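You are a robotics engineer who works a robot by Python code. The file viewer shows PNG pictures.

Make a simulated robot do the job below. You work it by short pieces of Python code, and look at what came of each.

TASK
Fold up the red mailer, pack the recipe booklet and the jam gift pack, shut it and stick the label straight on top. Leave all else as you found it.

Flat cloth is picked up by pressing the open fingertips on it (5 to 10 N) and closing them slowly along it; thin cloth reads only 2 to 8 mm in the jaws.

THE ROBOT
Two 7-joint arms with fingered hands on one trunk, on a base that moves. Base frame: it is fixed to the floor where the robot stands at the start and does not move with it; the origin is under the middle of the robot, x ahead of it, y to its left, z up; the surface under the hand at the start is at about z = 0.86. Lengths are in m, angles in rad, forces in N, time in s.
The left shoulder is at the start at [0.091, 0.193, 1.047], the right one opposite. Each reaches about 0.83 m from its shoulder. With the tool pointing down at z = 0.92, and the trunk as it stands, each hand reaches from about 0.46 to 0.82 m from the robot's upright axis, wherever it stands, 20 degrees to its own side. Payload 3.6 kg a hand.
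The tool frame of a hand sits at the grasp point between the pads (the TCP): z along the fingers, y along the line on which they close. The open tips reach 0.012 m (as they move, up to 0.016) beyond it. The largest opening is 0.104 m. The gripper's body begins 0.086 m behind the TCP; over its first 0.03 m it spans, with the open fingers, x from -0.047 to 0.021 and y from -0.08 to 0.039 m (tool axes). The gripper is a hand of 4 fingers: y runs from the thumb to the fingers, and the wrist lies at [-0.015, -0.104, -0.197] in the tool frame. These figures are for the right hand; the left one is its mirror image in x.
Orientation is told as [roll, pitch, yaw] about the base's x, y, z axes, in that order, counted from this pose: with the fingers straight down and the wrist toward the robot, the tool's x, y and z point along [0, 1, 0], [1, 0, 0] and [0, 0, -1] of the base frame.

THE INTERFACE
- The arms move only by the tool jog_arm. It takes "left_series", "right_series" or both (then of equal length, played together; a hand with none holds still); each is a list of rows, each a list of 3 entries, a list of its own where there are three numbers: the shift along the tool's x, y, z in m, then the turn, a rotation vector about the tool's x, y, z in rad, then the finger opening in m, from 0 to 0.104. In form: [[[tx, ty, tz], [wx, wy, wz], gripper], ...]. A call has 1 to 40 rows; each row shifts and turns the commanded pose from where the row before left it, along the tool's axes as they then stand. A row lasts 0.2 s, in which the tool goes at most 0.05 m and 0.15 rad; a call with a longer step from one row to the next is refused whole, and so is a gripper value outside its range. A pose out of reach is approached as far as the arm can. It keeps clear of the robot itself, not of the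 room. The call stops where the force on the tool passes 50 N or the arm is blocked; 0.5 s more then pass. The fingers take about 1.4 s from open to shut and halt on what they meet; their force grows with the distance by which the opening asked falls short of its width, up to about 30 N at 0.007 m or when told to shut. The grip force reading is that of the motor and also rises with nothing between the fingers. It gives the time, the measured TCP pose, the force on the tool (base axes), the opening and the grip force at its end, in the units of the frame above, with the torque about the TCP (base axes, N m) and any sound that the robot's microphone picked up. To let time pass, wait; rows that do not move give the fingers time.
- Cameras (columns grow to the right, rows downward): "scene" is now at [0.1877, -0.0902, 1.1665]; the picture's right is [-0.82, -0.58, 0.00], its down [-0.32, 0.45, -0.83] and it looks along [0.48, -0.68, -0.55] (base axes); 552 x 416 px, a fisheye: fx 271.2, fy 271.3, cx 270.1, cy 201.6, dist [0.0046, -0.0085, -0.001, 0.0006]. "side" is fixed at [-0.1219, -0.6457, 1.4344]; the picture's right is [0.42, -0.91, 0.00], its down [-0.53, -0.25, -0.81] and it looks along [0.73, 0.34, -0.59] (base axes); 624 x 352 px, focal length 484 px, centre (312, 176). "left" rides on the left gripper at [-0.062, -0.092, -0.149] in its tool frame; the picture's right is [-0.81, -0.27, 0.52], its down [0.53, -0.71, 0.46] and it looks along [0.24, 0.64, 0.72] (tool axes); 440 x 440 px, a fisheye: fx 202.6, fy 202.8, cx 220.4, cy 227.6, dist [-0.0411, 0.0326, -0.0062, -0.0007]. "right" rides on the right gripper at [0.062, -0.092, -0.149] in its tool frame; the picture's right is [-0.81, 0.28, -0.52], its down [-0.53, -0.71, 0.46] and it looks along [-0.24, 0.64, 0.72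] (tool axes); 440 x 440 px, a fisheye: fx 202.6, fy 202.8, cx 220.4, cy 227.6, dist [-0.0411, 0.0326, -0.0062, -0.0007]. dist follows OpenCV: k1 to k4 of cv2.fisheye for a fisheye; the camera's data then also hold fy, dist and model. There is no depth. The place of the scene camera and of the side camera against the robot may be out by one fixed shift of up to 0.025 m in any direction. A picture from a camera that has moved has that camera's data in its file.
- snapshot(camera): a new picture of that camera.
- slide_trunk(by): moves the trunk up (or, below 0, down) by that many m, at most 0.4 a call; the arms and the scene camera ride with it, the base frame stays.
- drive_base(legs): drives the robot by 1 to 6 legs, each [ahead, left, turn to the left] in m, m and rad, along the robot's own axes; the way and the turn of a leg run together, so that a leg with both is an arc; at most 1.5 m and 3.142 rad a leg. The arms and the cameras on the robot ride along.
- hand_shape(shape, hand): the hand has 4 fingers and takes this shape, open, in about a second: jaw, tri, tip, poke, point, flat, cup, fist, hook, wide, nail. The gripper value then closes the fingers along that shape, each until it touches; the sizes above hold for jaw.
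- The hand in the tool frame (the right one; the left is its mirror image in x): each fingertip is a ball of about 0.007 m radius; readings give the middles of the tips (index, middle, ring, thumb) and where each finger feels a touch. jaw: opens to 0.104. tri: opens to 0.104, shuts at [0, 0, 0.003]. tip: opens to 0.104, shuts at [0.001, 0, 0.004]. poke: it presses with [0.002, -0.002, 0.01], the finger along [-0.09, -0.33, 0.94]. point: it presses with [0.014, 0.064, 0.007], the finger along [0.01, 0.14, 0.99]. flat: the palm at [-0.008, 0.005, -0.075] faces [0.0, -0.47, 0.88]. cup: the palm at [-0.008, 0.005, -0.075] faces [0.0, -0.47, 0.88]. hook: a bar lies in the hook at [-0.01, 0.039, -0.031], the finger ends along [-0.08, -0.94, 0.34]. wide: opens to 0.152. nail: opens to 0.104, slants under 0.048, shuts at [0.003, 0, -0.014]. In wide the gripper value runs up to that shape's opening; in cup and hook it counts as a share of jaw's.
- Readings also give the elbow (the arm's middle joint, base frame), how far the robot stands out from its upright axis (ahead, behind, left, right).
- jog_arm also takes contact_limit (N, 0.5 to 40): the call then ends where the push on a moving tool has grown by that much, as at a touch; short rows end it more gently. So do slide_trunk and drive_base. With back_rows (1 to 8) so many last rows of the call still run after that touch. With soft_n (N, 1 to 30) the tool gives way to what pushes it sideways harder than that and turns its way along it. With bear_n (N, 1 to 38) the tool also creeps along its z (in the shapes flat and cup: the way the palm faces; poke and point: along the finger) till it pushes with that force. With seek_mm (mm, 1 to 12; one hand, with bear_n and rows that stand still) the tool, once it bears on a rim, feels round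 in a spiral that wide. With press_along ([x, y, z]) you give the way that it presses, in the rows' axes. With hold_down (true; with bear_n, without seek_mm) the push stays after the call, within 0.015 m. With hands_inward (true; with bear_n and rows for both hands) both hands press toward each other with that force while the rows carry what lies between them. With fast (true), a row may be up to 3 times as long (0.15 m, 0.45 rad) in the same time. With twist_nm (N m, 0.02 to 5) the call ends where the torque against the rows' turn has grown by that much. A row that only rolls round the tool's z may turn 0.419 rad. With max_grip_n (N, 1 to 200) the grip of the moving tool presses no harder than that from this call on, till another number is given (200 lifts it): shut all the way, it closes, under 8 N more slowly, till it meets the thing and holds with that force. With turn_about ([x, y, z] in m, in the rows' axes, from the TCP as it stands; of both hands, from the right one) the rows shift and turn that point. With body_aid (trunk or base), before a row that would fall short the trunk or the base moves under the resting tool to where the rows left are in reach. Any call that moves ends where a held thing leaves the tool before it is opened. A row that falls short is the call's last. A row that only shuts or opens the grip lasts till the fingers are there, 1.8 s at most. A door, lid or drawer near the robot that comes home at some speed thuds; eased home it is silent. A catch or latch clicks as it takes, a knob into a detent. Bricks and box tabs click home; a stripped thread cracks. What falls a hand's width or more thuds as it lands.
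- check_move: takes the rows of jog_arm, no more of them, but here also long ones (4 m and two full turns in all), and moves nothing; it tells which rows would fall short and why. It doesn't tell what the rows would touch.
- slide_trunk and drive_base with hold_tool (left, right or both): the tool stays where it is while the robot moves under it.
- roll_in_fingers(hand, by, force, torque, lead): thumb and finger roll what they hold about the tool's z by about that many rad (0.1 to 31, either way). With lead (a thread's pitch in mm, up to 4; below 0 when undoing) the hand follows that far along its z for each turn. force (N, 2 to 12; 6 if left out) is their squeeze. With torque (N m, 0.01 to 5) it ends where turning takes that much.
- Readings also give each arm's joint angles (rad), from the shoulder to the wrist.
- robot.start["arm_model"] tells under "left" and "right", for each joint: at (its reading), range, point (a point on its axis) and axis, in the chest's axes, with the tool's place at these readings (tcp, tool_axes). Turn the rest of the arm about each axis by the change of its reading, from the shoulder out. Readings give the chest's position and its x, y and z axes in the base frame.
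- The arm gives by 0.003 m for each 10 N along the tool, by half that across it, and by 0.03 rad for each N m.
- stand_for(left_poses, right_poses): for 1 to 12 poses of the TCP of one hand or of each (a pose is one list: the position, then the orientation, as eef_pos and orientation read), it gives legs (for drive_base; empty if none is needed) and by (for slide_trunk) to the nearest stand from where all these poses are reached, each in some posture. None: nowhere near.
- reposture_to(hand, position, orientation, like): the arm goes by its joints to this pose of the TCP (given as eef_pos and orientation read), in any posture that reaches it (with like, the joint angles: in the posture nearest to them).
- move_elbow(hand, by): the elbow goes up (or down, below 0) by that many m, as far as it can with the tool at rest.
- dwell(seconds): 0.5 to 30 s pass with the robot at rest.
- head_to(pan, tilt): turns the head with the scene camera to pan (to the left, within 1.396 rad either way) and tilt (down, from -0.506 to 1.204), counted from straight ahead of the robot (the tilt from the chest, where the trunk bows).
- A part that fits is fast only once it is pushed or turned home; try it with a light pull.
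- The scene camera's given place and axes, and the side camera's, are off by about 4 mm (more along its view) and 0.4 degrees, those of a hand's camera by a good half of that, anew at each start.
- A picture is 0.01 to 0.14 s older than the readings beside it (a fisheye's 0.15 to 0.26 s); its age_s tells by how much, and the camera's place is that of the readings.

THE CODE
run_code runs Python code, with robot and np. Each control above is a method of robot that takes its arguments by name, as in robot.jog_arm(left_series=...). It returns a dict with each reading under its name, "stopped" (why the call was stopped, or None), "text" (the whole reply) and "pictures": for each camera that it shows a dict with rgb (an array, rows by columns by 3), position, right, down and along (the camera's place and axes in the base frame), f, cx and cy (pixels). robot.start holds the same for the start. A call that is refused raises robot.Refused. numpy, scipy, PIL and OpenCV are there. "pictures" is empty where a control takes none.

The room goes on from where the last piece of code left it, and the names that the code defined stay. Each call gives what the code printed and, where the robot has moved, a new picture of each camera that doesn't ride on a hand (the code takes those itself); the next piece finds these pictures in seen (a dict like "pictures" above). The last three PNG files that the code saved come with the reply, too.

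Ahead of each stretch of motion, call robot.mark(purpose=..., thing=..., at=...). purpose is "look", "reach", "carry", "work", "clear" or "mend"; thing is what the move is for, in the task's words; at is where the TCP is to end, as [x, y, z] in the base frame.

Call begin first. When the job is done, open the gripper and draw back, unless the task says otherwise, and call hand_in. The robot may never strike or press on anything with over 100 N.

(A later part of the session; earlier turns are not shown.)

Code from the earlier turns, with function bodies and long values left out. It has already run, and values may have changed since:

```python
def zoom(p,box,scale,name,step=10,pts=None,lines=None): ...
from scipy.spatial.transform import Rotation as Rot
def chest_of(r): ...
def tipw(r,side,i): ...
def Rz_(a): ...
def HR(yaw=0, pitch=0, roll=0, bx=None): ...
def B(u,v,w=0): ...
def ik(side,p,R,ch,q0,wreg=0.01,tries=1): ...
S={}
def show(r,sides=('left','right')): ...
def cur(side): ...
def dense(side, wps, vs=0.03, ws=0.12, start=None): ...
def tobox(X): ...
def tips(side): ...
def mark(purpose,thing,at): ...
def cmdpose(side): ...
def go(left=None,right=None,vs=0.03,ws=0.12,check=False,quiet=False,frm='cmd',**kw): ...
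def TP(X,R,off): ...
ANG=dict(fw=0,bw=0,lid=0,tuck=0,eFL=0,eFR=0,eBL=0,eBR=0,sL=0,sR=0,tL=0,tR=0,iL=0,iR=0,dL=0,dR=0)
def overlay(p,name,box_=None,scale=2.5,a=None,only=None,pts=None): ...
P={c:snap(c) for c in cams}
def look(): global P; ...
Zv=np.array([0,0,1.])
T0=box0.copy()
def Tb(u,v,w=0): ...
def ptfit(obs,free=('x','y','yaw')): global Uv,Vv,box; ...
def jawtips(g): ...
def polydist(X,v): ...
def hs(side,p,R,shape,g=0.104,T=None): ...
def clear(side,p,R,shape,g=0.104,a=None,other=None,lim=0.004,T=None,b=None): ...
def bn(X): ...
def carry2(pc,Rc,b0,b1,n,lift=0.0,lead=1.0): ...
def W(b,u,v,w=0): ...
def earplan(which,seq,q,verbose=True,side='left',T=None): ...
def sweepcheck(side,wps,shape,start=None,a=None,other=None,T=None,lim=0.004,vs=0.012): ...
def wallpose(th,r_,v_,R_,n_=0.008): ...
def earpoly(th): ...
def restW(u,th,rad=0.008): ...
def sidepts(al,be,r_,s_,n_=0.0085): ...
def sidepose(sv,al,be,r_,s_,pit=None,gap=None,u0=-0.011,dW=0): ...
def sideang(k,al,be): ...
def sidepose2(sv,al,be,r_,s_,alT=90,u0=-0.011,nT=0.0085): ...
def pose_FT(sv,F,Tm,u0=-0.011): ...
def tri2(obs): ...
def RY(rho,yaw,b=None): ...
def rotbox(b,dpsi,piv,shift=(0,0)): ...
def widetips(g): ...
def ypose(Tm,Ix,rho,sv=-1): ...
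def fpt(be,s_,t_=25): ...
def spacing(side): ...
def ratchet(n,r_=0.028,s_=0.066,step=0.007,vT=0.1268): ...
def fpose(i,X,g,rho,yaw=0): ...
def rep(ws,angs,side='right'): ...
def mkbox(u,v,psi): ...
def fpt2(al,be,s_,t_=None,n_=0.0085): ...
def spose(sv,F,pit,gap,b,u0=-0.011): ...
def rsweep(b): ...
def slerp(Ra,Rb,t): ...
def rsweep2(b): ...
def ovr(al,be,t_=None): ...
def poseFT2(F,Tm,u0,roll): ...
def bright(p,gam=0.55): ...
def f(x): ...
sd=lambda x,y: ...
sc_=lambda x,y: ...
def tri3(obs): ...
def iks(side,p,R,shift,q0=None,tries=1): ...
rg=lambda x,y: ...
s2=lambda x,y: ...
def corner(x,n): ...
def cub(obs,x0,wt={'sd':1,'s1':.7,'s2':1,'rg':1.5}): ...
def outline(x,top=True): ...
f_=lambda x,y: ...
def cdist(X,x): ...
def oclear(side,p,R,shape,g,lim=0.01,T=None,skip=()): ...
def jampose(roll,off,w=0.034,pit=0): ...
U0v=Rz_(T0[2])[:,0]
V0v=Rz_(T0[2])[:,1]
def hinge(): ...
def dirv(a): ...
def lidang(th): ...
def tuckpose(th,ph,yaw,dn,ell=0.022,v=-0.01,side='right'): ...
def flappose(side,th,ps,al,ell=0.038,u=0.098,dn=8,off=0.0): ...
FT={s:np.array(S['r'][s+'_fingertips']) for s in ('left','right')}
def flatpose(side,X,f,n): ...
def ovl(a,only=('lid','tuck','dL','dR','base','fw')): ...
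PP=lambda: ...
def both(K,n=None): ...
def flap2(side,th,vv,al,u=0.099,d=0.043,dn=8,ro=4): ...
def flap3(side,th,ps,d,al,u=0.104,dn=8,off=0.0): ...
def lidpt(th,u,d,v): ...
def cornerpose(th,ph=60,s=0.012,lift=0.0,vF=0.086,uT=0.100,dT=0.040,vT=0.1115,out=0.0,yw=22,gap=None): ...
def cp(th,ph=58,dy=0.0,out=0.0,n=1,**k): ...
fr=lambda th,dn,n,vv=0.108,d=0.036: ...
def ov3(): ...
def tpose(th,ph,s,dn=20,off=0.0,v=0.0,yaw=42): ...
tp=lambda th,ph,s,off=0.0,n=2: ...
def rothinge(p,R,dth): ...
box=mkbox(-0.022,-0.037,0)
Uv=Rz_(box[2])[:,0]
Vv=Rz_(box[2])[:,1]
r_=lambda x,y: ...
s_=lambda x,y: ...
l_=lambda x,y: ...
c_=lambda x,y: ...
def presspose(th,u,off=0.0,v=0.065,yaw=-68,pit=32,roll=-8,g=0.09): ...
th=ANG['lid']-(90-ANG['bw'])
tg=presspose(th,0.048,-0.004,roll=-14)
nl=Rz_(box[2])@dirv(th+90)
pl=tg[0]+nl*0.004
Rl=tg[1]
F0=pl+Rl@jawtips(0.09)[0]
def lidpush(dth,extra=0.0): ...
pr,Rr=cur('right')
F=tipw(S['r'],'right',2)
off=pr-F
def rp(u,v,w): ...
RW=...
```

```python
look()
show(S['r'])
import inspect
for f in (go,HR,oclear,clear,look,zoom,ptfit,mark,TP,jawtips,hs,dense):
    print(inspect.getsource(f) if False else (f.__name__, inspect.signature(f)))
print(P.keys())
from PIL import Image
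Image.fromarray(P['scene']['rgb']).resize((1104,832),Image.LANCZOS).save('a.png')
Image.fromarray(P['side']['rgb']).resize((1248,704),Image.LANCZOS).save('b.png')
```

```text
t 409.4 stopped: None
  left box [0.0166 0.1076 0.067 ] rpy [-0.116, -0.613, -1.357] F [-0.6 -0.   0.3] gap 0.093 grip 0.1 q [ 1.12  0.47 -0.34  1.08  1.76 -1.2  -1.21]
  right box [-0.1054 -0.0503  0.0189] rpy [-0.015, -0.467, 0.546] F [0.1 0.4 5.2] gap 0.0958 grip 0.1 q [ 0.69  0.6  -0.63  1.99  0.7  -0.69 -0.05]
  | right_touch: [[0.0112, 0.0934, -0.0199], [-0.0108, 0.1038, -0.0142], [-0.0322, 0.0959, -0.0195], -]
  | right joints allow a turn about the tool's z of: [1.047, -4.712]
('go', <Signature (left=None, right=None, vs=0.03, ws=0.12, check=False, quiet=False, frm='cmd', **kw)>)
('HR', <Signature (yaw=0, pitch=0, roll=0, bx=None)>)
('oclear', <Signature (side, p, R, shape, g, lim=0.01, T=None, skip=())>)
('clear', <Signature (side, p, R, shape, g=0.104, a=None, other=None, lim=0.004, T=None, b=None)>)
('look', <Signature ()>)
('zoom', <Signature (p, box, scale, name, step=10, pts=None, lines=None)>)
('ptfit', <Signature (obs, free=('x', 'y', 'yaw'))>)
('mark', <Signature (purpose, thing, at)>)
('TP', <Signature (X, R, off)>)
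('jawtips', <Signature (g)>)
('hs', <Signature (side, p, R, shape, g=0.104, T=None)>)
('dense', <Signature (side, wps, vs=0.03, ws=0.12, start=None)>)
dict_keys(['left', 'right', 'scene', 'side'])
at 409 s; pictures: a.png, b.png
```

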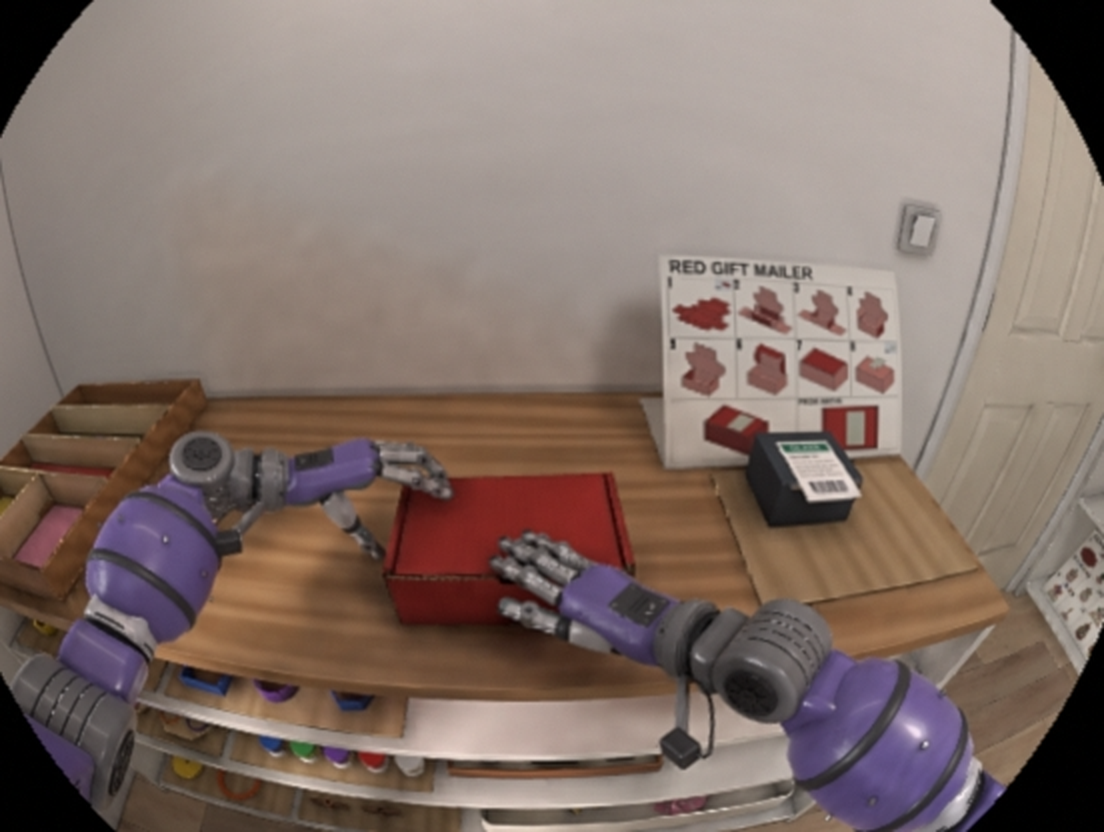

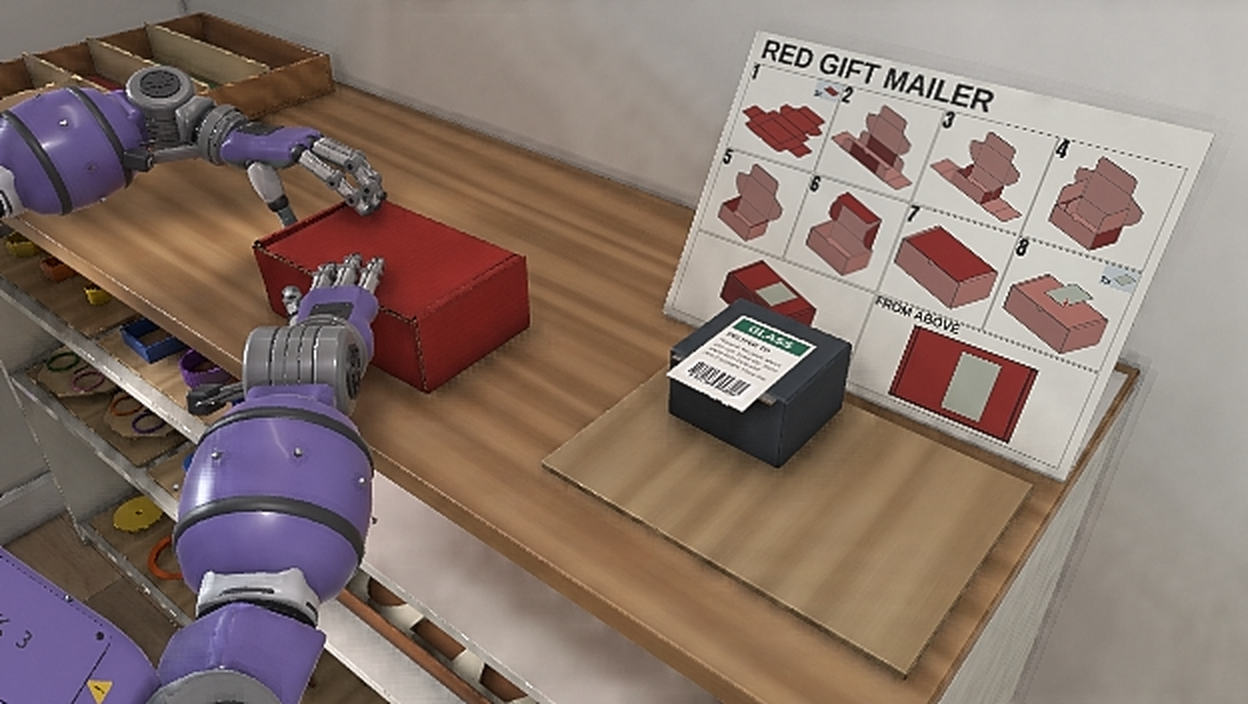

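```python
am=robot.start['arm_model']['right']
print(type(am)); 
try:
    for j in am['joints']: print(j)
except Exception as e: print(am)
print(np.round(HR(0,70,0,T0),3)); print(np.round(HR(0,90,180,T0),3)); print(U0v,V0v)
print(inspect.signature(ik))
import dis
print([k for k in S['r'].keys()])
zoom(P['side'],(430,100,600,240),7,'a.png',step=20)
zoom(P['side'],(325,140,435,240),9,'b.png',step=10)
```

```text
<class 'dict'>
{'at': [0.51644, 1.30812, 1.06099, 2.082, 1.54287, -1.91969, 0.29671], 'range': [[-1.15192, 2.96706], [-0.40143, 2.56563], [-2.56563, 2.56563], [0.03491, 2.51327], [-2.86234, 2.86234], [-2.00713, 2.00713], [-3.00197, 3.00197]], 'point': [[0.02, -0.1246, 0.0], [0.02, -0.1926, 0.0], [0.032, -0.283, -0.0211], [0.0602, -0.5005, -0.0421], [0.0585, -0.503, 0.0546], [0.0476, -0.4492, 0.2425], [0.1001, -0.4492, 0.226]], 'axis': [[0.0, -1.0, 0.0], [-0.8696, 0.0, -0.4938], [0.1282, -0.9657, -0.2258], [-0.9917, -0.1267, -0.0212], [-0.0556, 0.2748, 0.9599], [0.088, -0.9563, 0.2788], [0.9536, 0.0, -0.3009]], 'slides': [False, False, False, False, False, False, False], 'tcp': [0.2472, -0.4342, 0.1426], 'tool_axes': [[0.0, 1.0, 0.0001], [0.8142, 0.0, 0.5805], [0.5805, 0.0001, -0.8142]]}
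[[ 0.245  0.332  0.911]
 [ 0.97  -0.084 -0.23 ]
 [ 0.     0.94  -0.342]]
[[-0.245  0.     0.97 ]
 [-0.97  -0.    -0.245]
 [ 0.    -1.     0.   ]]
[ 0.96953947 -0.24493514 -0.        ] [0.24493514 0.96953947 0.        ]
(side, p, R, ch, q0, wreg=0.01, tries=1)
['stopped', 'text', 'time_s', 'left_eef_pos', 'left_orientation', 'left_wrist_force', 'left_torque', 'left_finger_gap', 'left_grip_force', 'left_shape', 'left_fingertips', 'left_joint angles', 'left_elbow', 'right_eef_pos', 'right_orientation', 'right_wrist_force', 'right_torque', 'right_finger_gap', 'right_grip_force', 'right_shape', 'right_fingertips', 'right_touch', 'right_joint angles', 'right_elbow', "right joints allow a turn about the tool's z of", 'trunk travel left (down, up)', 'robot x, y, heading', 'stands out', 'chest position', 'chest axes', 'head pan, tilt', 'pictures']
at 409 s; pictures: a.png, b.png
```

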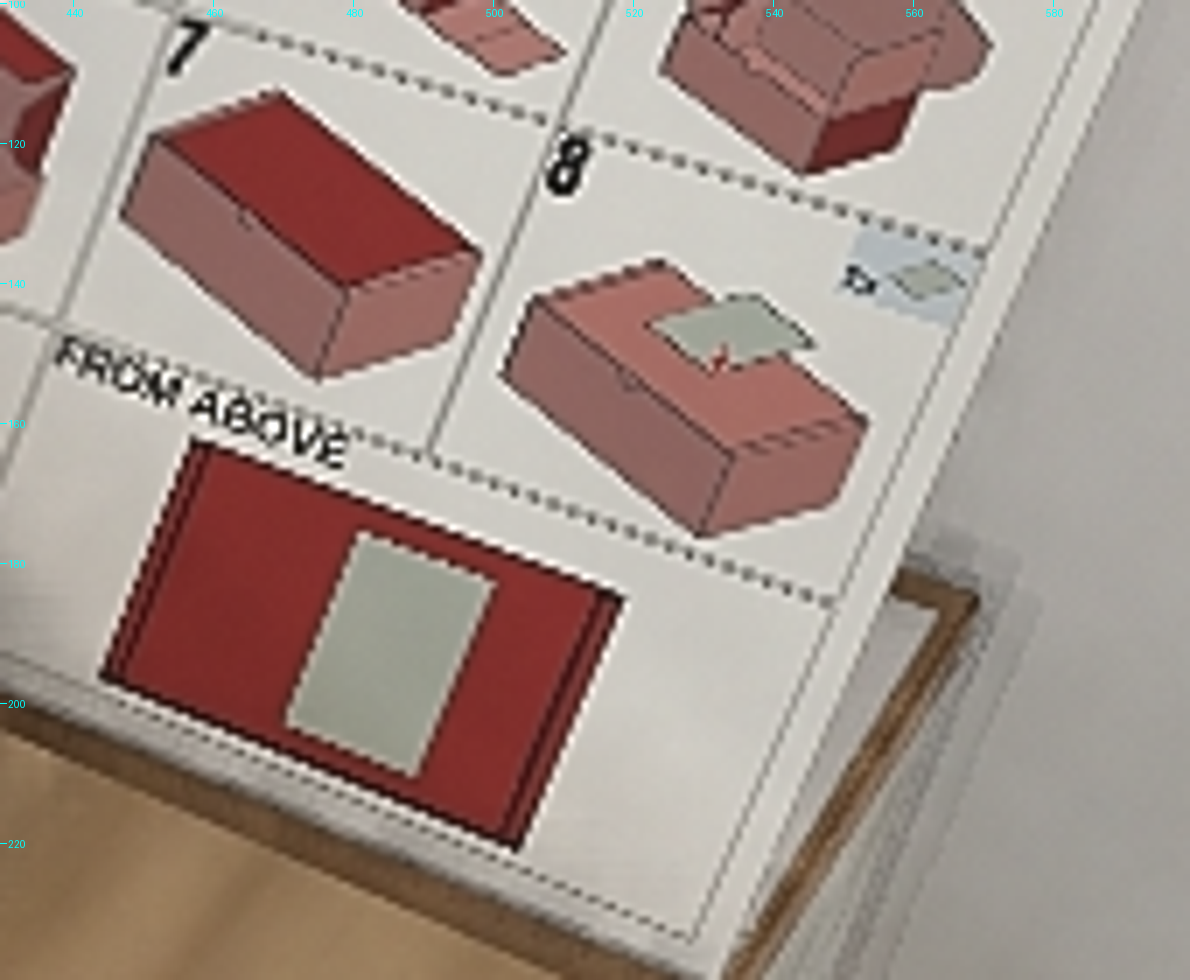

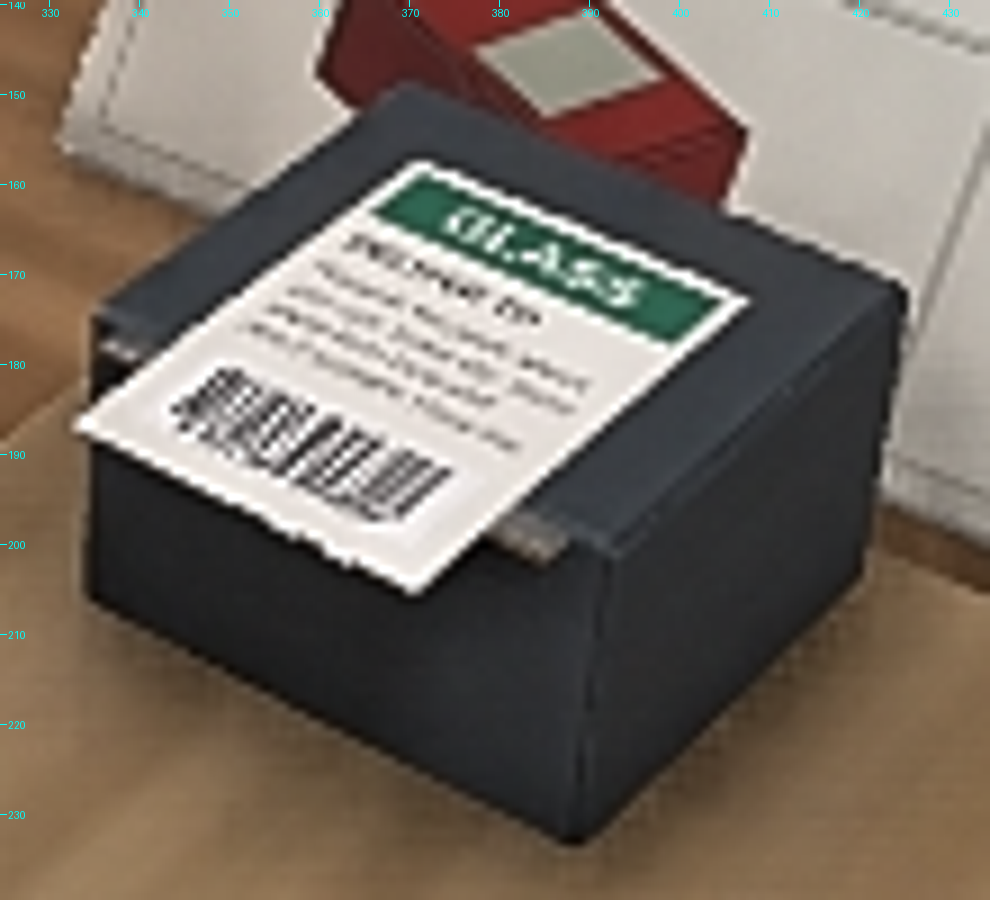

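```python
ch=chest_of(S['r']); q0=np.array(S['r']['right_joint angles']); print(q0, S['r']['right_elbow'], bn(np.array(S['r']['right_elbow'])))
res=ik('right',Tb(-0.002,-0.418,0.081),HR(0,72,0,T0),ch,q0); print(res)
for nm,p in (('lab',Tb(-0.002,-0.418,0.081)),('box',B(-0.04,-0.02,0.105))):
    for yaw in (0,20,40):
        for pit,rol in ((65,0),(75,0),(85,180),(90,180),(80,180)):
            out=ik('right',p,HR(yaw,pit,rol,T0),ch,q0,tries=4)
            print(nm,yaw,pit,rol,[np.round(o,3) for o in out])
```

```text
, -2.361,  1.564, -0.297, -0.005, -1.185]), np.float64(0.0), np.float64(0.001), np.float64(0.204), array([[-0.012, -0.088,  1.217],
       [-0.029, -0.154,  1.217],
       [-0.014, -0.246,  1.223],
       [ 0.045, -0.459,  1.22 ],
       [ 0.123, -0.48 ,  1.166],
       [ 0.278, -0.463,  1.048],
       [ 0.322, -0.458,  1.015]])]
lab 20 80 180 [array([ 1.403,  1.228, -1.486,  1.535, -0.544,  0.015, -1.223]), np.float64(0.0), np.float64(0.0), np.float64(0.978), array([[-0.012, -0.088,  1.217],
       [-0.029, -0.154,  1.217],
       [-0.026, -0.246,  1.2  ],
       [ 0.007, -0.457,  1.147],
       [ 0.089, -0.479,  1.1  ],
       [ 0.263, -0.464,  1.012],
       [ 0.312, -0.459,  0.987]])]
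lab 40 65 0 [array([ 1.194,  0.828, -1.021,  0.599,  0.221,  1.201,  0.971]), np.float64(0.0), np.float64(0.0), np.float64(0.564), array([[-0.012, -0.088,  1.217],
       [-0.029, -0.154,  1.217],
       [-0.003, -0.232,  1.172],
       [ 0.083, -0.404,  1.065],
       [ 0.135, -0.472,  1.019],
       [ 0.282, -0.568,  0.932],
       [ 0.33 , -0.544,  0.944]])]
lab 40 75 0 [array([ 1.237,  0.628, -0.878,  0.218,  0.17 ,  1.478,  0.96 ]), np.float64(0.004), np.float64(0.021), np.float64(0.183), array([[-0.012, -0.088,  1.217],
       [-0.029, -0.154,  1.217],
       [ 0.011, -0.222,  1.166],
       [ 0.13 , -0.367,  1.051],
       [ 0.163, -0.44 ,  0.996],
       [ 0.282, -0.56 ,  0.898],
       [ 0.329, -0.539,  0.918]])]
lab 40 85 180 [array([ 1.239,  1.126, -1.091,  1.215, -0.753,  0.655, -1.317]), np.float64(0.0), np.float64(0.0), np.float64(1.18), array([[-0.012, -0.088,  1.217],
       [-0.029, -0.154,  1.217],
       [-0.022, -0.243,  1.19 ],
       [ 0.023, -0.448,  1.12 ],
       [ 0.101, -0.494,  1.088],
       [ 0.284, -0.534,  1.031],
       [ 0.326, -0.513,  1.002]])]
lab 40 90 180 [array([ 1.325,  1.141, -1.169,  1.242, -0.889,  0.673, -1.162]), np.float64(0.0), np.float64(0.0), np.float64(1.207), array([[-0.012, -0.088,  1.217],
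       [-0.029, -0.154,  1.217],
       [-0.021, -0.244,  1.193],
       [ 0.026, -0.451,  1.132],
       [ 0.107, -0.495,  1.102],
       [ 0.292, -0.53 ,  1.048],
       [ 0.331, -0.511,  1.015]])]
lab 40 80 180 [array([ 1.152,  1.098, -1.   ,  1.178, -0.629,  0.66 , -1.469]), np.float64(0.0), np.float64(0.0), np.float64(1.143), array([[-0.012, -0.088,  1.217],
       [-0.029, -0.154,  1.217],
       [-0.022, -0.242,  1.186],
       [ 0.021, -0.443,  1.107],
       [ 0.097, -0.491,  1.072],
       [ 0.278, -0.536,  1.012],
       [ 0.322, -0.515,  0.987]])]
box 0 65 0 [array([ 0.477,  0.022, -0.619,  1.803,  1.652,  0.607, -1.748]), np.float64(0.0), np.float64(0.0), np.float64(0.423), array([[-0.012, -0.088,  1.217],
       [-0.029, -0.154,  1.217],
       [-0.024, -0.158,  1.124],
       [ 0.016, -0.156,  0.907],
       [ 0.107, -0.122,  0.904],
       [ 0.282, -0.053,  0.956],
       [ 0.335, -0.066,  0.968]])]
box 0 75 0 [array([ 0.436, -0.044, -0.54 ,  1.667,  1.037,  0.563, -1.203]), np.float64(0.0), np.float64(0.0), np.float64(0.357), array([[-0.012, -0.088,  1.217],
       [-0.029, -0.154,  1.217],
       [-0.026, -0.151,  1.124],
       [ 0.01 , -0.135,  0.907],
       [ 0.101, -0.108,  0.891],
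       [ 0.288, -0.054,  0.918],
       [ 0.337, -0.067,  0.939]])]
box 0 85 180 [array([ 1.504,  0.352, -1.602,  1.915,  0.069, -1.552, -1.548]), np.float64(0.0), np.float64(0.0), np.float64(0.455), array([[-0.012, -0.088,  1.217],
       [-0.029, -0.154,  1.217],
       [ 0.038, -0.205,  1.177],
       [ 0.21 , -0.3  ,  1.077],
       [ 0.258, -0.218,  1.06 ],
       [ 0.306, -0.028,  1.055],
       [ 0.352, -0.04 ,  1.026]])]
box 0 90 180 [array([ 1.616,  0.349, -1.659,  1.918,  0.247, -1.539, -1.497]), np.float64(0.0), np.float64(0.0), np.float64(0.468), array([[-0.012, -0.088,  1.217],
       [-0.029, -0.154,  1.217],
       [ 0.042, -0.206,  1.186],
       [ 0.223, -0.303,  1.106],
       [ 0.27 , -0.22 ,  1.088],
       [ 0.315, -0.03 ,  1.072],
       [ 0.357, -0.041,  1.039]])]
box 0 80 180 [array([ 1.364,  0.349, -1.512,  1.902, -0.126, -1.536, -1.628]), np.float64(0.0), np.float64(0.0), np.float64(0.471), array([[-0.012, -0.088,  1.217],
       [-0.029, -0.154,  1.217],
       [ 0.032, -0.204,  1.166],
       [ 0.19 , -0.294,  1.043],
       [ 0.241, -0.213,  1.03 ],
       [ 0.3  , -0.027,  1.036],
       [ 0.347, -0.039,  1.011]])]
box 20 65 0 [array([ 0.407,  0.006, -0.338,  1.858,  0.288, -0.073, -0.278]), np.float64(0.0), np.float64(0.0), np.float64(0.408), array([[-0.012, -0.088,  1.217],
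       [-0.029, -0.154,  1.217],
       [-0.03 , -0.155,  1.123],
       [-0.002, -0.153,  0.905],
       [ 0.094, -0.146,  0.902],
       [ 0.282, -0.131,  0.956],
       [ 0.335, -0.125,  0.968]])]
box 20 75 0 [array([ 0.459,  0.122, -0.461,  1.72 ,  0.545,  0.272, -0.444]), np.float64(0.0), np.float64(0.0), np.float64(0.523), array([[-0.012, -0.088,  1.217],
       [-0.029, -0.154,  1.217],
       [-0.028, -0.166,  1.124],
       [ 0.004, -0.189,  0.907],
       [ 0.098, -0.172,  0.891],
       [ 0.287, -0.13 ,  0.918],
       [ 0.338, -0.125,  0.939]])]
box 20 85 180 [array([ 1.454,  0.577, -1.534,  2.026,  0.094, -1.149, -1.812]), np.float64(0.0), np.float64(0.0), np.float64(0.487), array([[-0.012, -0.088,  1.217],
       [-0.029, -0.154,  1.217],
       [ 0.024, -0.221,  1.178],
       [ 0.166, -0.357,  1.078],
       [ 0.224, -0.281,  1.061],
       [ 0.296, -0.099,  1.055],
       [ 0.343, -0.094,  1.026]])]
box 20 90 180 [array([ 1.522,  0.568, -1.547,  2.025,  0.245, -1.18 , -1.842]), np.float64(0.0), np.float64(0.0), np.float64(0.488), array([[-0.012, -0.088,  1.217],
       [-0.029, -0.154,  1.217],
       [ 0.026, -0.221,  1.182],
       [ 0.176, -0.357,  1.094],
       [ 0.234, -0.281,  1.078],
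       [ 0.304, -0.098,  1.072],
       [ 0.348, -0.094,  1.039]])]
box 20 80 180 [array([ 1.382,  0.581, -1.514,  2.016, -0.059, -1.112, -1.781]), np.float64(0.0), np.float64(0.0), np.float64(0.498), array([[-0.012, -0.088,  1.217],
       [-0.029, -0.154,  1.217],
       [ 0.02 , -0.22 ,  1.173],
       [ 0.155, -0.355,  1.062],
       [ 0.213, -0.28 ,  1.043],
       [ 0.289, -0.1  ,  1.036],
       [ 0.338, -0.095,  1.011]])]
box 40 65 0 [array([ 0.732,  0.52 , -0.719,  1.754,  0.633,  0.131, -0.035]), np.float64(0.0), np.float64(0.0), np.float64(0.759), array([[-0.012, -0.088,  1.217],
       [-0.029, -0.154,  1.217],
       [-0.016, -0.206,  1.14 ],
       [ 0.041, -0.316,  0.958],
       [ 0.133, -0.289,  0.941],
       [ 0.308, -0.204,  0.956],
       [ 0.356, -0.18 ,  0.968]])]
box 40 75 0 [array([ 0.737,  0.487, -0.768,  1.618,  0.527,  0.423,  0.049]), np.float64(0.0), np.float64(0.0), np.float64(0.889), array([[-0.012, -0.088,  1.217],
       [-0.029, -0.154,  1.217],
       [-0.015, -0.203,  1.139],
       [ 0.046, -0.307,  0.954],
       [ 0.135, -0.283,  0.926],
       [ 0.313, -0.201,  0.918],
       [ 0.359, -0.179,  0.939]])]
box 40 85 180 [array([ 1.626,  0.743, -1.69 ,  1.988,  0.266, -0.645, -1.997]), np.float64(0.0), np.float64(0.0), np.float64(0.526), array([[-0.012, -0.088,  1.217],
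       [-0.029, -0.154,  1.217],
       [ 0.017, -0.232,  1.193],
       [ 0.147, -0.397,  1.127],
       [ 0.215, -0.335,  1.096],
       [ 0.311, -0.169,  1.055],
       [ 0.353, -0.149,  1.026]])]
box 40 90 180 [array([ 1.695,  0.727, -1.713,  1.99 ,  0.444, -0.696, -2.089]), np.float64(0.0), np.float64(0.0), np.float64(0.524), array([[-0.012, -0.088,  1.217],
       [-0.029, -0.154,  1.217],
       [ 0.02 , -0.231,  1.197],
       [ 0.156, -0.395,  1.142],
       [ 0.224, -0.332,  1.113],
       [ 0.318, -0.166,  1.072],
       [ 0.358, -0.146,  1.039]])]
box 40 80 180 [array([ 1.541,  0.753, -1.649,  1.975,  0.081, -0.598, -1.906]), np.float64(0.0), np.float64(0.0), np.float64(0.538), array([[-0.012, -0.088,  1.217],
       [-0.029, -0.154,  1.217],
       [ 0.014, -0.232,  1.188],
       [ 0.137, -0.397,  1.109],
       [ 0.205, -0.336,  1.078],
       [ 0.304, -0.172,  1.036],
       [ 0.349, -0.151,  1.011]])]
at 409 s; pictures: none, as the robot has not moved
```

```python
out=hs('right',np.zeros(3),np.eye(3),'jaw',0.002)
print(type(out), len(out))
try:
    for o in out: print(np.round(np.array(o[0]),4) if hasattr(o[0],'__len__') else o, o[1:] )
except Exception as e:
    print(e); print(out)
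```

```text
<class 'tuple'> 3
ufunc 'multiply' did not contain a loop with signature matching types (dtype('<U5'), dtype('float64')) -> None
(['index', 'index', 'index', 'index', 'indexP', 'indexP', 'indexP', 'indexP', 'middle', 'middle', 'middle', 'middle', 'middleP', 'middleP', 'middleP', 'middleP', 'ring', 'ring', 'ring', 'ring', 'ringP', 'ringP', 'ringP', 'ringP', 'thumb', 'thumb', 'thumb', 'thumb', 'thumb', 'thumbB', 'thumbB', 'thumbB', 'palm', 'palm', 'palm', 'palm', 'palm', 'palm', 'palm', 'palm', 'flange', 'wrist', 'cam'], array([[ 0.006     ,  0.0085    ,  0.004     ],
       [ 0.00633333,  0.01848975, -0.00806392],
       [ 0.00666667,  0.0284795 , -0.02012784],
       [ 0.007     ,  0.03846926, -0.03219176],
       [ 0.007     ,  0.03846926, -0.03219176],
       [ 0.00733333,  0.0349795 , -0.04746117],
       [ 0.00766667,  0.03148975, -0.06273059],
       [ 0.008     ,  0.028     , -0.078     ],
       [-0.011     ,  0.0085    ,  0.004     ],
       [-0.011     ,  0.01849755, -0.00806207],
       [-0.011     ,  0.0284951 , -0.02012413],
       [-0.011     ,  0.03849265, -0.0321862 ],
       [-0.011     ,  0.03849265, -0.0321862 ],
       [-0.011     ,  0.0349951 , -0.04745747],
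       [-0.011     ,  0.03149755, -0.06272873],
       [-0.011     ,  0.028     , -0.078     ],
       [-0.028     ,  0.0085    ,  0.        ],
       [-0.02833333,  0.01961778, -0.01103306],
       [-0.02866667,  0.03073556, -0.02206611],
       [-0.029     ,  0.04185334, -0.03309917],
       [-0.029     ,  0.04185334, -0.03309917],
       [-0.02933333,  0.03723556, -0.04806611],
       [-0.02966667,  0.03261778, -0.06303306],
       [-0.03      ,  0.028     , -0.078     ],
       [ 0.        , -0.0085    ,  0.0025    ],
       [ 0.00125   , -0.014875  , -0.012625  ],
       [ 0.0025    , -0.02125   , -0.02775   ],
       [ 0.00375   , -0.027625  , -0.042875  ],
       [ 0.005     , -0.034     , -0.058     ],
       [ 0.005     , -0.034     , -0.058     ],
       [ 0.0065    , -0.03      , -0.074     ],
       [ 0.008     , -0.026     , -0.09      ],
       [ 0.003     ,  0.025     , -0.085     ],
       [ 0.0028    ,  0.00333333, -0.09833333],
       [ 0.0026    , -0.01833333, -0.11166667],
       [ 0.0024    , -0.04      , -0.125     ],
       [-0.028     ,  0.025     , -0.085     ],
       [-0.02613333,  0.00333333, -0.09833333],
       [-0.02426667, -0.01833333, -0.11166667],
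       [-0.0224    , -0.04      , -0.125     ],
       [-0.015     , -0.06      , -0.14      ],
       [-0.015     , -0.104     , -0.197     ],
       [ 0.07      , -0.097     , -0.155     ]]), array([0.0078    , 0.0082    , 0.0086    , 0.009     , 0.009     ,
       0.00933333, 0.00966667, 0.01      , 0.0078    , 0.0082    ,
       0.0086    , 0.009     , 0.009     , 0.00933333, 0.00966667,
       0.01      , 0.0078    , 0.0082    , 0.0086    , 0.009     ,
       0.009     , 0.00933333, 0.00966667, 0.01      , 0.008     ,
       0.00875   , 0.0095    , 0.01025   , 0.011     , 0.013     ,
       0.0155    , 0.018     , 0.014     , 0.01666667, 0.01933333,
       0.022     , 0.014     , 0.01666667, 0.01933333, 0.022     ,
       0.038     , 0.05      , 0.02      ]))
at 409 s; pictures: none, as the robot has not moved
```

```python
from scipy.spatial.transform import Rotation as Rot
def longrows(p,R,wps,g):
    rows=[]
    for (p2,R2) in wps:
        rows.append([list(map(float,R.T@(p2-p))),list(map(float,Rot.from_matrix(R.T@R2).as_rotvec())),g]); p,R=p2,R2
    return rows
pc,Rc=cmdpose('right')[:2]
for yaw,pit in ((0,68),(10,68),(20,68)):
    Rg=HR(yaw-1,pit,0,T0); Rp=HR(yaw+1.1,pit,0,T0)
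    wps=[(pc+np.array([0,0,0.03]),Rc),(Tb(-0.12,-0.25,0.09),HR(20,pit,0,T0)),(Tb(-0.06,-0.418,0.081),Rg),(Tb(-0.002,-0.418,0.081),Rg),(Tb(-0.04,-0.418,0.14),Rg),
         (B(-0.04,-0.02,0.15),Rp),(B(-0.04,-0.02,0.10),Rp),(B(-0.09,-0.02,0.10),Rp),(B(-0.09,-0.02,0.13),Rp)]
    r=robot.check_move(right_series=longrows(pc,Rc,wps,0.05)); print(yaw,pit,r['text'][:900])
```

```text
0 68 every row is in reach
right fingertips at the last pose, as now bent (base frame): [[0.468, -0.074, 1.091], [0.472, -0.097, 1.099], [0.459, -0.117, 1.093], [0.441, -0.037, 1.063]]
10 68 every row is in reach
right fingertips at the last pose, as now bent (base frame): [[0.466, -0.071, 1.091], [0.474, -0.094, 1.099], [0.465, -0.115, 1.093], [0.433, -0.039, 1.063]]
20 68 every row is in reach
right fingertips at the last pose, as now bent (base frame): [[0.465, -0.069, 1.091], [0.476, -0.09, 1.099], [0.47, -0.113, 1.093], [0.426, -0.043, 1.063]]
at 409 s; pictures: scene, side
```

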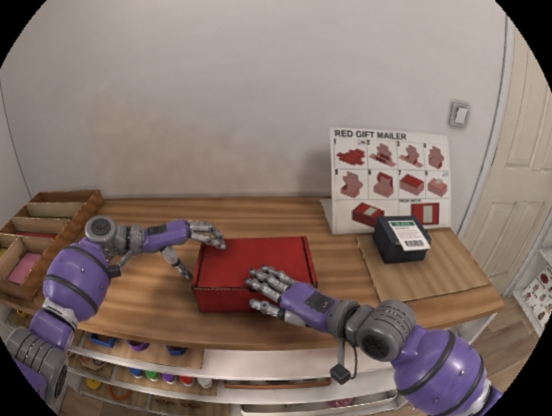

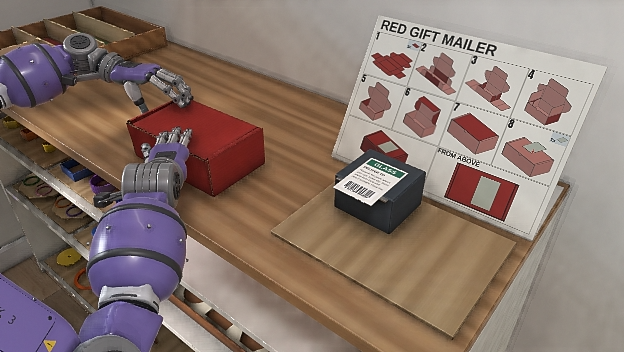

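```python
pc,Rc=cur('right')[:2]
p1=pc+0.035*Zv-0.01*Uv
mark('clear','red mailer lid',p1)
r=go(right=[(pc+0.012*Zv,Rc,0.104,2),(p1,Rc,0.104,2)],frm='cur')
look()
zoom(P['side'],(115,80,285,210),7,'a.png',step=20)
zoom(P['scene'],(180,215,330,325),8,'b.png',step=20)
Image.fromarray(np.hstack([P['left']['rgb'],P['right']['rgb']])).resize((1500,750),Image.LANCZOS).save('c.png')
```

```text
t 410.7 stopped: None
  left box [0.0168 0.1076 0.0668] rpy [-0.117, -0.613, -1.357] F [-0.9  1.4  0.7] gap 0.093 grip 0.1 q [ 1.12  0.47 -0.34  1.08  1.76 -1.2  -1.21]
  right box [-0.1159 -0.0505  0.0517] rpy [-0.018, -0.462, 0.547] F [0.2 0.  0.5] gap 0.0 grip 0.1 q [ 0.7   0.62 -0.6   2.1   0.68 -0.8   0.01]
  | right joints allow a turn about the tool's z of: [1.396, -4.712]
   err right [-0.0005 -0.0002 -0.0022] 0.006
at 411 s; pictures: scene, side, a.png, b.png, c.png
```

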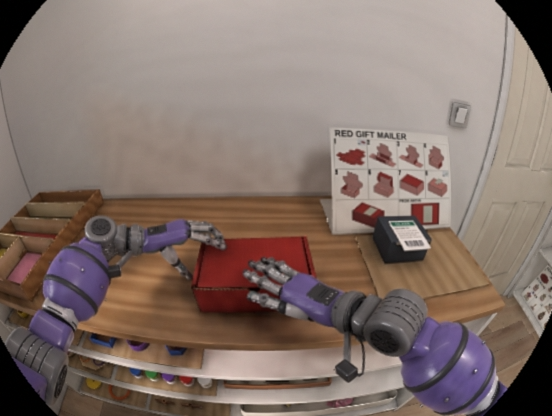

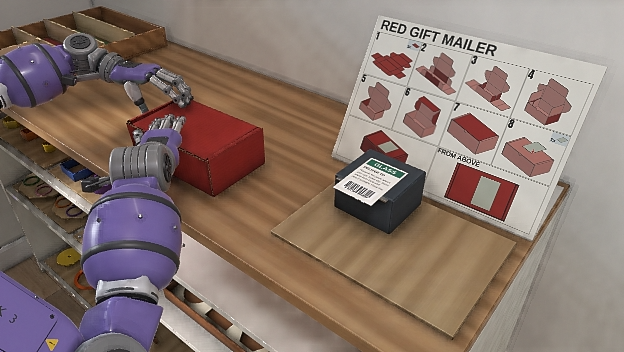

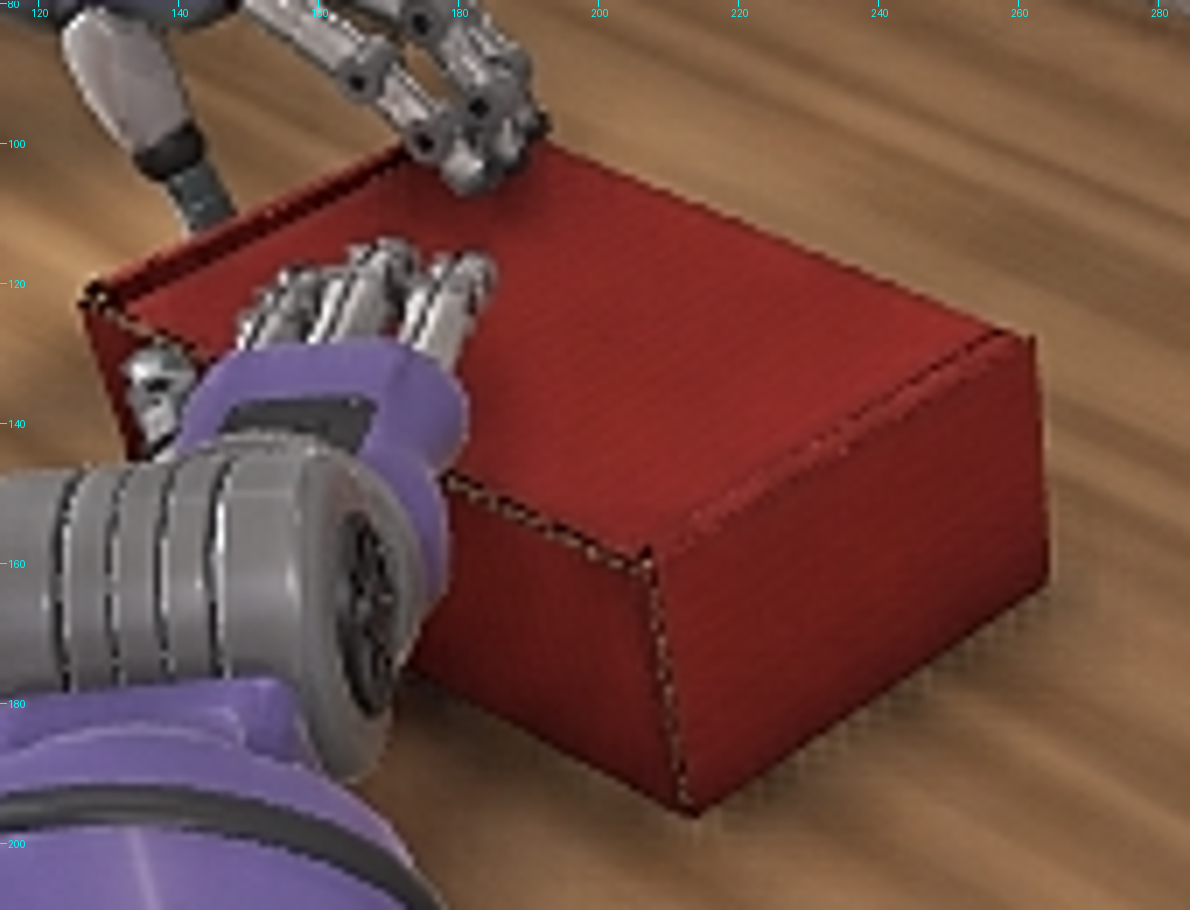

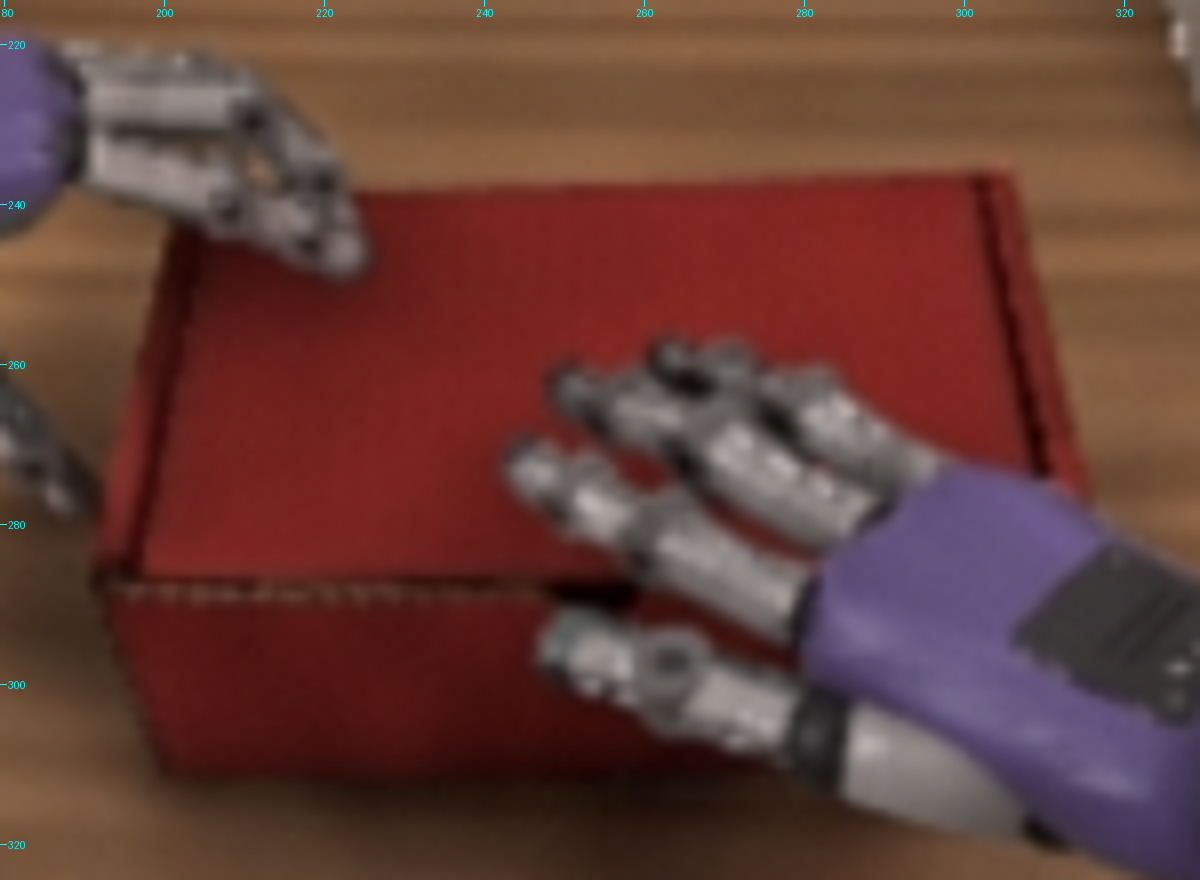

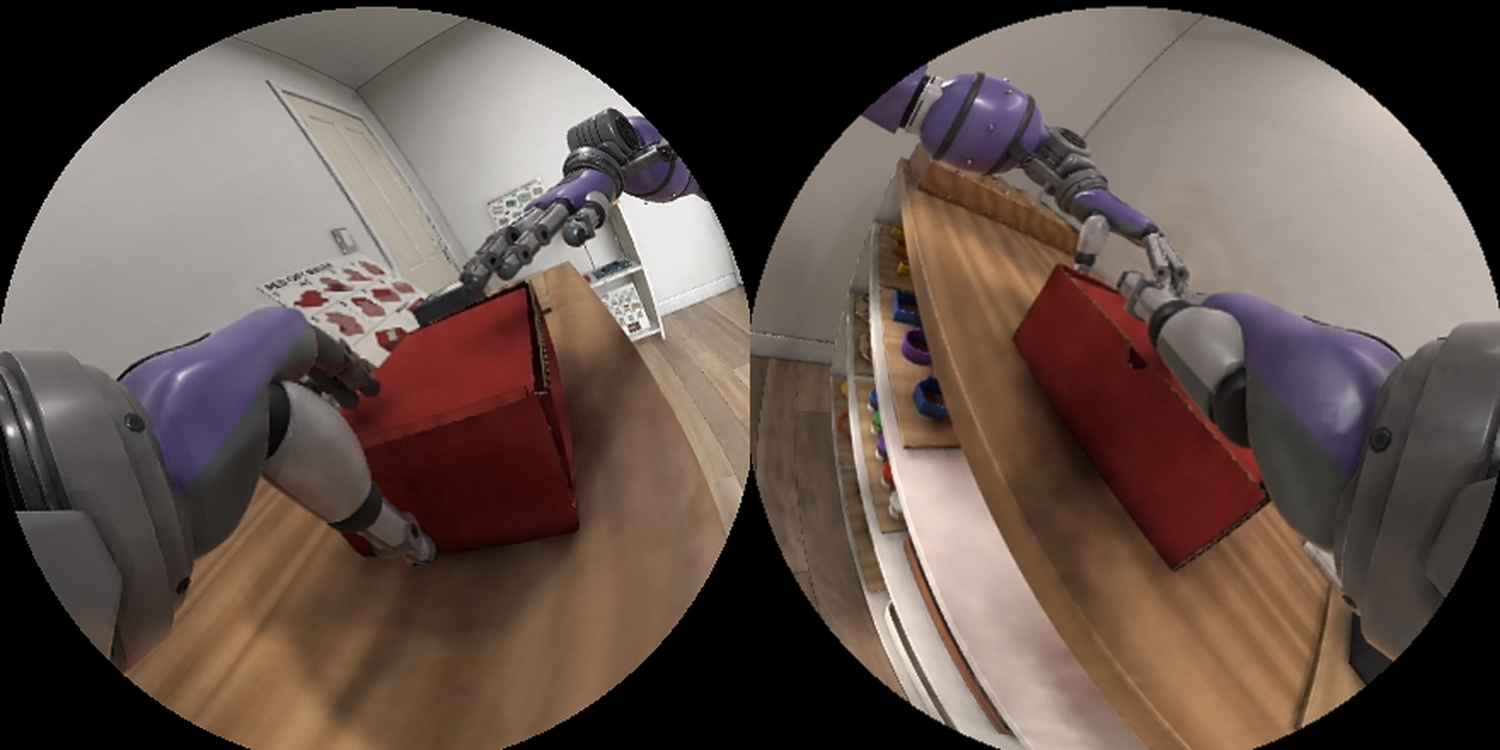

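```python
print(FT); print(S['r']['right_fingertips']); 
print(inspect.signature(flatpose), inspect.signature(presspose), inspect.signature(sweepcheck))
names,C,rad=hs('left',np.zeros(3),np.eye(3),'flat',0.104)
for n,c,rr in zip(names,C,rad): print(n,np.round(c,3),round(rr,3),end=' | ')
print()
pl,Rl=cur('left')[:2]; print(np.round(np.array([Uv,Vv,Zv])@Rl,3))
def hyp(R):
    M=np.array([Uv,Vv,Zv])@R; return M
print(np.round(hyp(HR(-70,25,0)),3))
print(np.round(hyp(Rr),3))
```

```text
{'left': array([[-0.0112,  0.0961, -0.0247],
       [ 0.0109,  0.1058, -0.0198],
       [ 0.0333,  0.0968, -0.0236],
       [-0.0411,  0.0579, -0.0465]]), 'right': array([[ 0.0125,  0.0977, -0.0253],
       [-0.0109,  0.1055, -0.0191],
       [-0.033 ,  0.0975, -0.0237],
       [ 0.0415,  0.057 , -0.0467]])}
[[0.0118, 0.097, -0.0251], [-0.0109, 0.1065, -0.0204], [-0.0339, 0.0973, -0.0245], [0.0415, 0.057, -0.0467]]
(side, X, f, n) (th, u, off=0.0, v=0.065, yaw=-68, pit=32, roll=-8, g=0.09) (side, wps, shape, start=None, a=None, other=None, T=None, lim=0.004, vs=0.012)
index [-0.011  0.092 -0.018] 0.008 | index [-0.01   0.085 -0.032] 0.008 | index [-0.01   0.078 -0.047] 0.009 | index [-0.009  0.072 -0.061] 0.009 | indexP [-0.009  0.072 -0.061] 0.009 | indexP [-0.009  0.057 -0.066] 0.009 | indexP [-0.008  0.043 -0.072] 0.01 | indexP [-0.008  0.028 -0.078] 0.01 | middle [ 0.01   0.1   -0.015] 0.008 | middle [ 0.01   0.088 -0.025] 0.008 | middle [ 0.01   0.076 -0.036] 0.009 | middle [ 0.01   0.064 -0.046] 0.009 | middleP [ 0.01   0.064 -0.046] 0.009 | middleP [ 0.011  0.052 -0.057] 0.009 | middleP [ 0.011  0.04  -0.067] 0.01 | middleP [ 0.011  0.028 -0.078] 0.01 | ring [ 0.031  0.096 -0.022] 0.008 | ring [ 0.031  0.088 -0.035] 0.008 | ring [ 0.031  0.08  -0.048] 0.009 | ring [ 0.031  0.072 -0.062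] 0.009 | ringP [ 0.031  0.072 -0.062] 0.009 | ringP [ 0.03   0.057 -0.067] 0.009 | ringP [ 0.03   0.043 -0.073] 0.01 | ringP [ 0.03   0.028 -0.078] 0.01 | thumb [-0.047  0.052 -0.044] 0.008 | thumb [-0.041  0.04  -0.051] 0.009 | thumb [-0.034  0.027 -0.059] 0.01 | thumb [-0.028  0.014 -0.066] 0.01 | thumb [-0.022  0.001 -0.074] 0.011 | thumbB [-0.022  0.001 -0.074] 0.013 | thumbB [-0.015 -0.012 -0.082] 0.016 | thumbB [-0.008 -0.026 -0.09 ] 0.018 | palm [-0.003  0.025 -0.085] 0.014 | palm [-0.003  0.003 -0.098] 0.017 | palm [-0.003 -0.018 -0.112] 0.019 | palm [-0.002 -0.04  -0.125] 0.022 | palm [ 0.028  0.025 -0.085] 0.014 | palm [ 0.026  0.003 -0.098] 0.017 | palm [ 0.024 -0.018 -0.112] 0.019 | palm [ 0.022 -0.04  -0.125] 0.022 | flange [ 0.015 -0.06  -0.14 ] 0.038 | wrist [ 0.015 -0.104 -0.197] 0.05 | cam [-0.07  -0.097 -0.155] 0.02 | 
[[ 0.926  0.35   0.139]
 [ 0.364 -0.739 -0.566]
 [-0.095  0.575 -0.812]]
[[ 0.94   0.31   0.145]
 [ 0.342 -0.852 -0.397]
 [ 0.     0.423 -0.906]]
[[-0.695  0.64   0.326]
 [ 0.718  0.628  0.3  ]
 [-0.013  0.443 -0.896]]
at 411 s; pictures: none, as the robot has not moved
```

```python
Rg=HR(-1,70,0,T0)
pso=Tb(-0.065,-0.4175,0.084)
Rlp=HR(-80,15,0)
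def lp(u,v,w,R=None):
    R=Rlp if R is None else R
    return B(u,v,w)-R@FT['left'][1]
plh=lp(0.045,0.06,0.15)
pl,Rl=cmdpose('left')[:2]; pc,Rc=cmdpose('right')[:2]
print(tobox(plh))
wl=[(pl+0.025*Zv+0.012*Vv,Rl,0.104,2),(plh,Rlp,0.104,6)]
wr=[(Tb(-0.135,-0.20,0.075),slerp(Rc,Rg,0.4),0.104),(Tb(-0.095,-0.36,0.083),slerp(Rc,Rg,0.88),0.104),(pso,Rg,0.104)]
for sh in ('flat','jaw'): print(sh,oclear('right',pso,Rg,sh,0.104,0.03,T0,skip=('jam','book','booklet')))
for sh in ('flat','jaw'):
    n,C,rad=hs('left',plh,Rlp,sh,0.104,box); 
    C=np.array(C); i=np.argmin(C[:,2]-rad); print(sh,n[i],np.round(C[i],3))
go(left=wl,right=wr,vs=0.04,check=True)
```

```text
[0.01740951 0.15370285 0.10349161]
flat sheet:indexP 14
Traceback (most recent call last):
  File "code190", line 12, in <module>
    for sh in ('flat','jaw'): print(sh,oclear('right',pso,Rg,sh,0.104,0.03,T0,skip=('jam','book','booklet')))
                                       ~~~~~~^^^^^^^^^^^^^^^^^^^^^^^^^^^^^^^^^^^^^^^^^^^^^^^^^^^^^^^^^^^^^^^
  File "code144", line 10, in oclear
    n,Xw,rad=hs(side,p,R,shape,g,T); s=[]
             ~~^^^^^^^^^^^^^^^^^^^^
  File "code48", line 29, in hs
    n,X,rad=spheres(side,shape,g,T); return n,p+X@R.T,rad
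            ~~~~~~~^^^^^^^^^^^^^^^^
  File "code48", line 16, in spheres
    if shape!='flat': mid=np.array([-0.005,min(-0.034,(-0.026*0.6+t[1]*0.4)-0.006),-0.058])
                                                                  ~^^^
IndexError: invalid index to scalar variable.
at 411 s; pictures: scene, side
```

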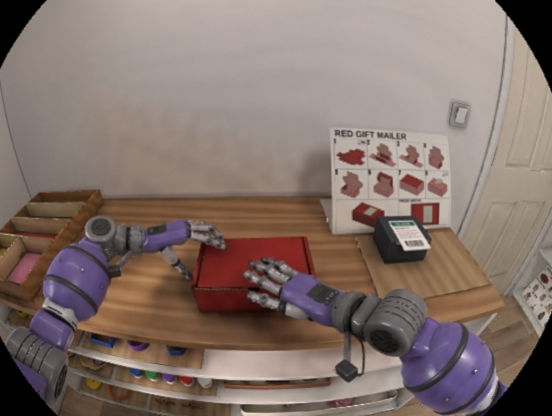

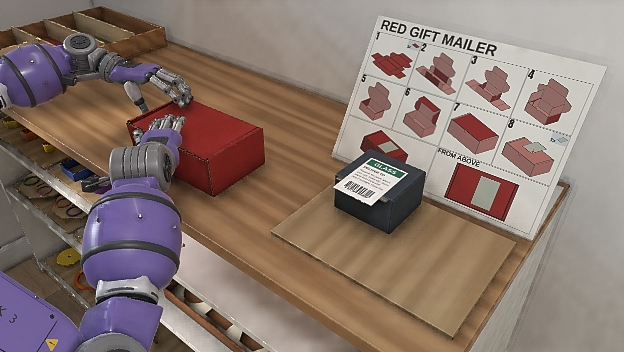

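```python
for sh in ('flat','jaw'): print(sh,oclear('right',pso,Rg,sh,0.104,0.03,skip=('jam','book','booklet')))
for sh in ('flat','jaw'):
    n,C,rad=hs('left',plh,Rlp,sh,0.104); 
    C=np.array([tobox(c) for c in C]); i=np.argmin(C[:,2]-rad); print(sh,n[i],np.round(C[i],3))
go(left=wl,right=wr,vs=0.04,check=True)
```

```text
flat 
jaw mat:thumb 14
flat middle [0.043 0.064 0.144]
jaw thumb [0.008 0.21  0.086]
11 rows: every row is in reach
left
at 411 s; pictures: scene, side
```

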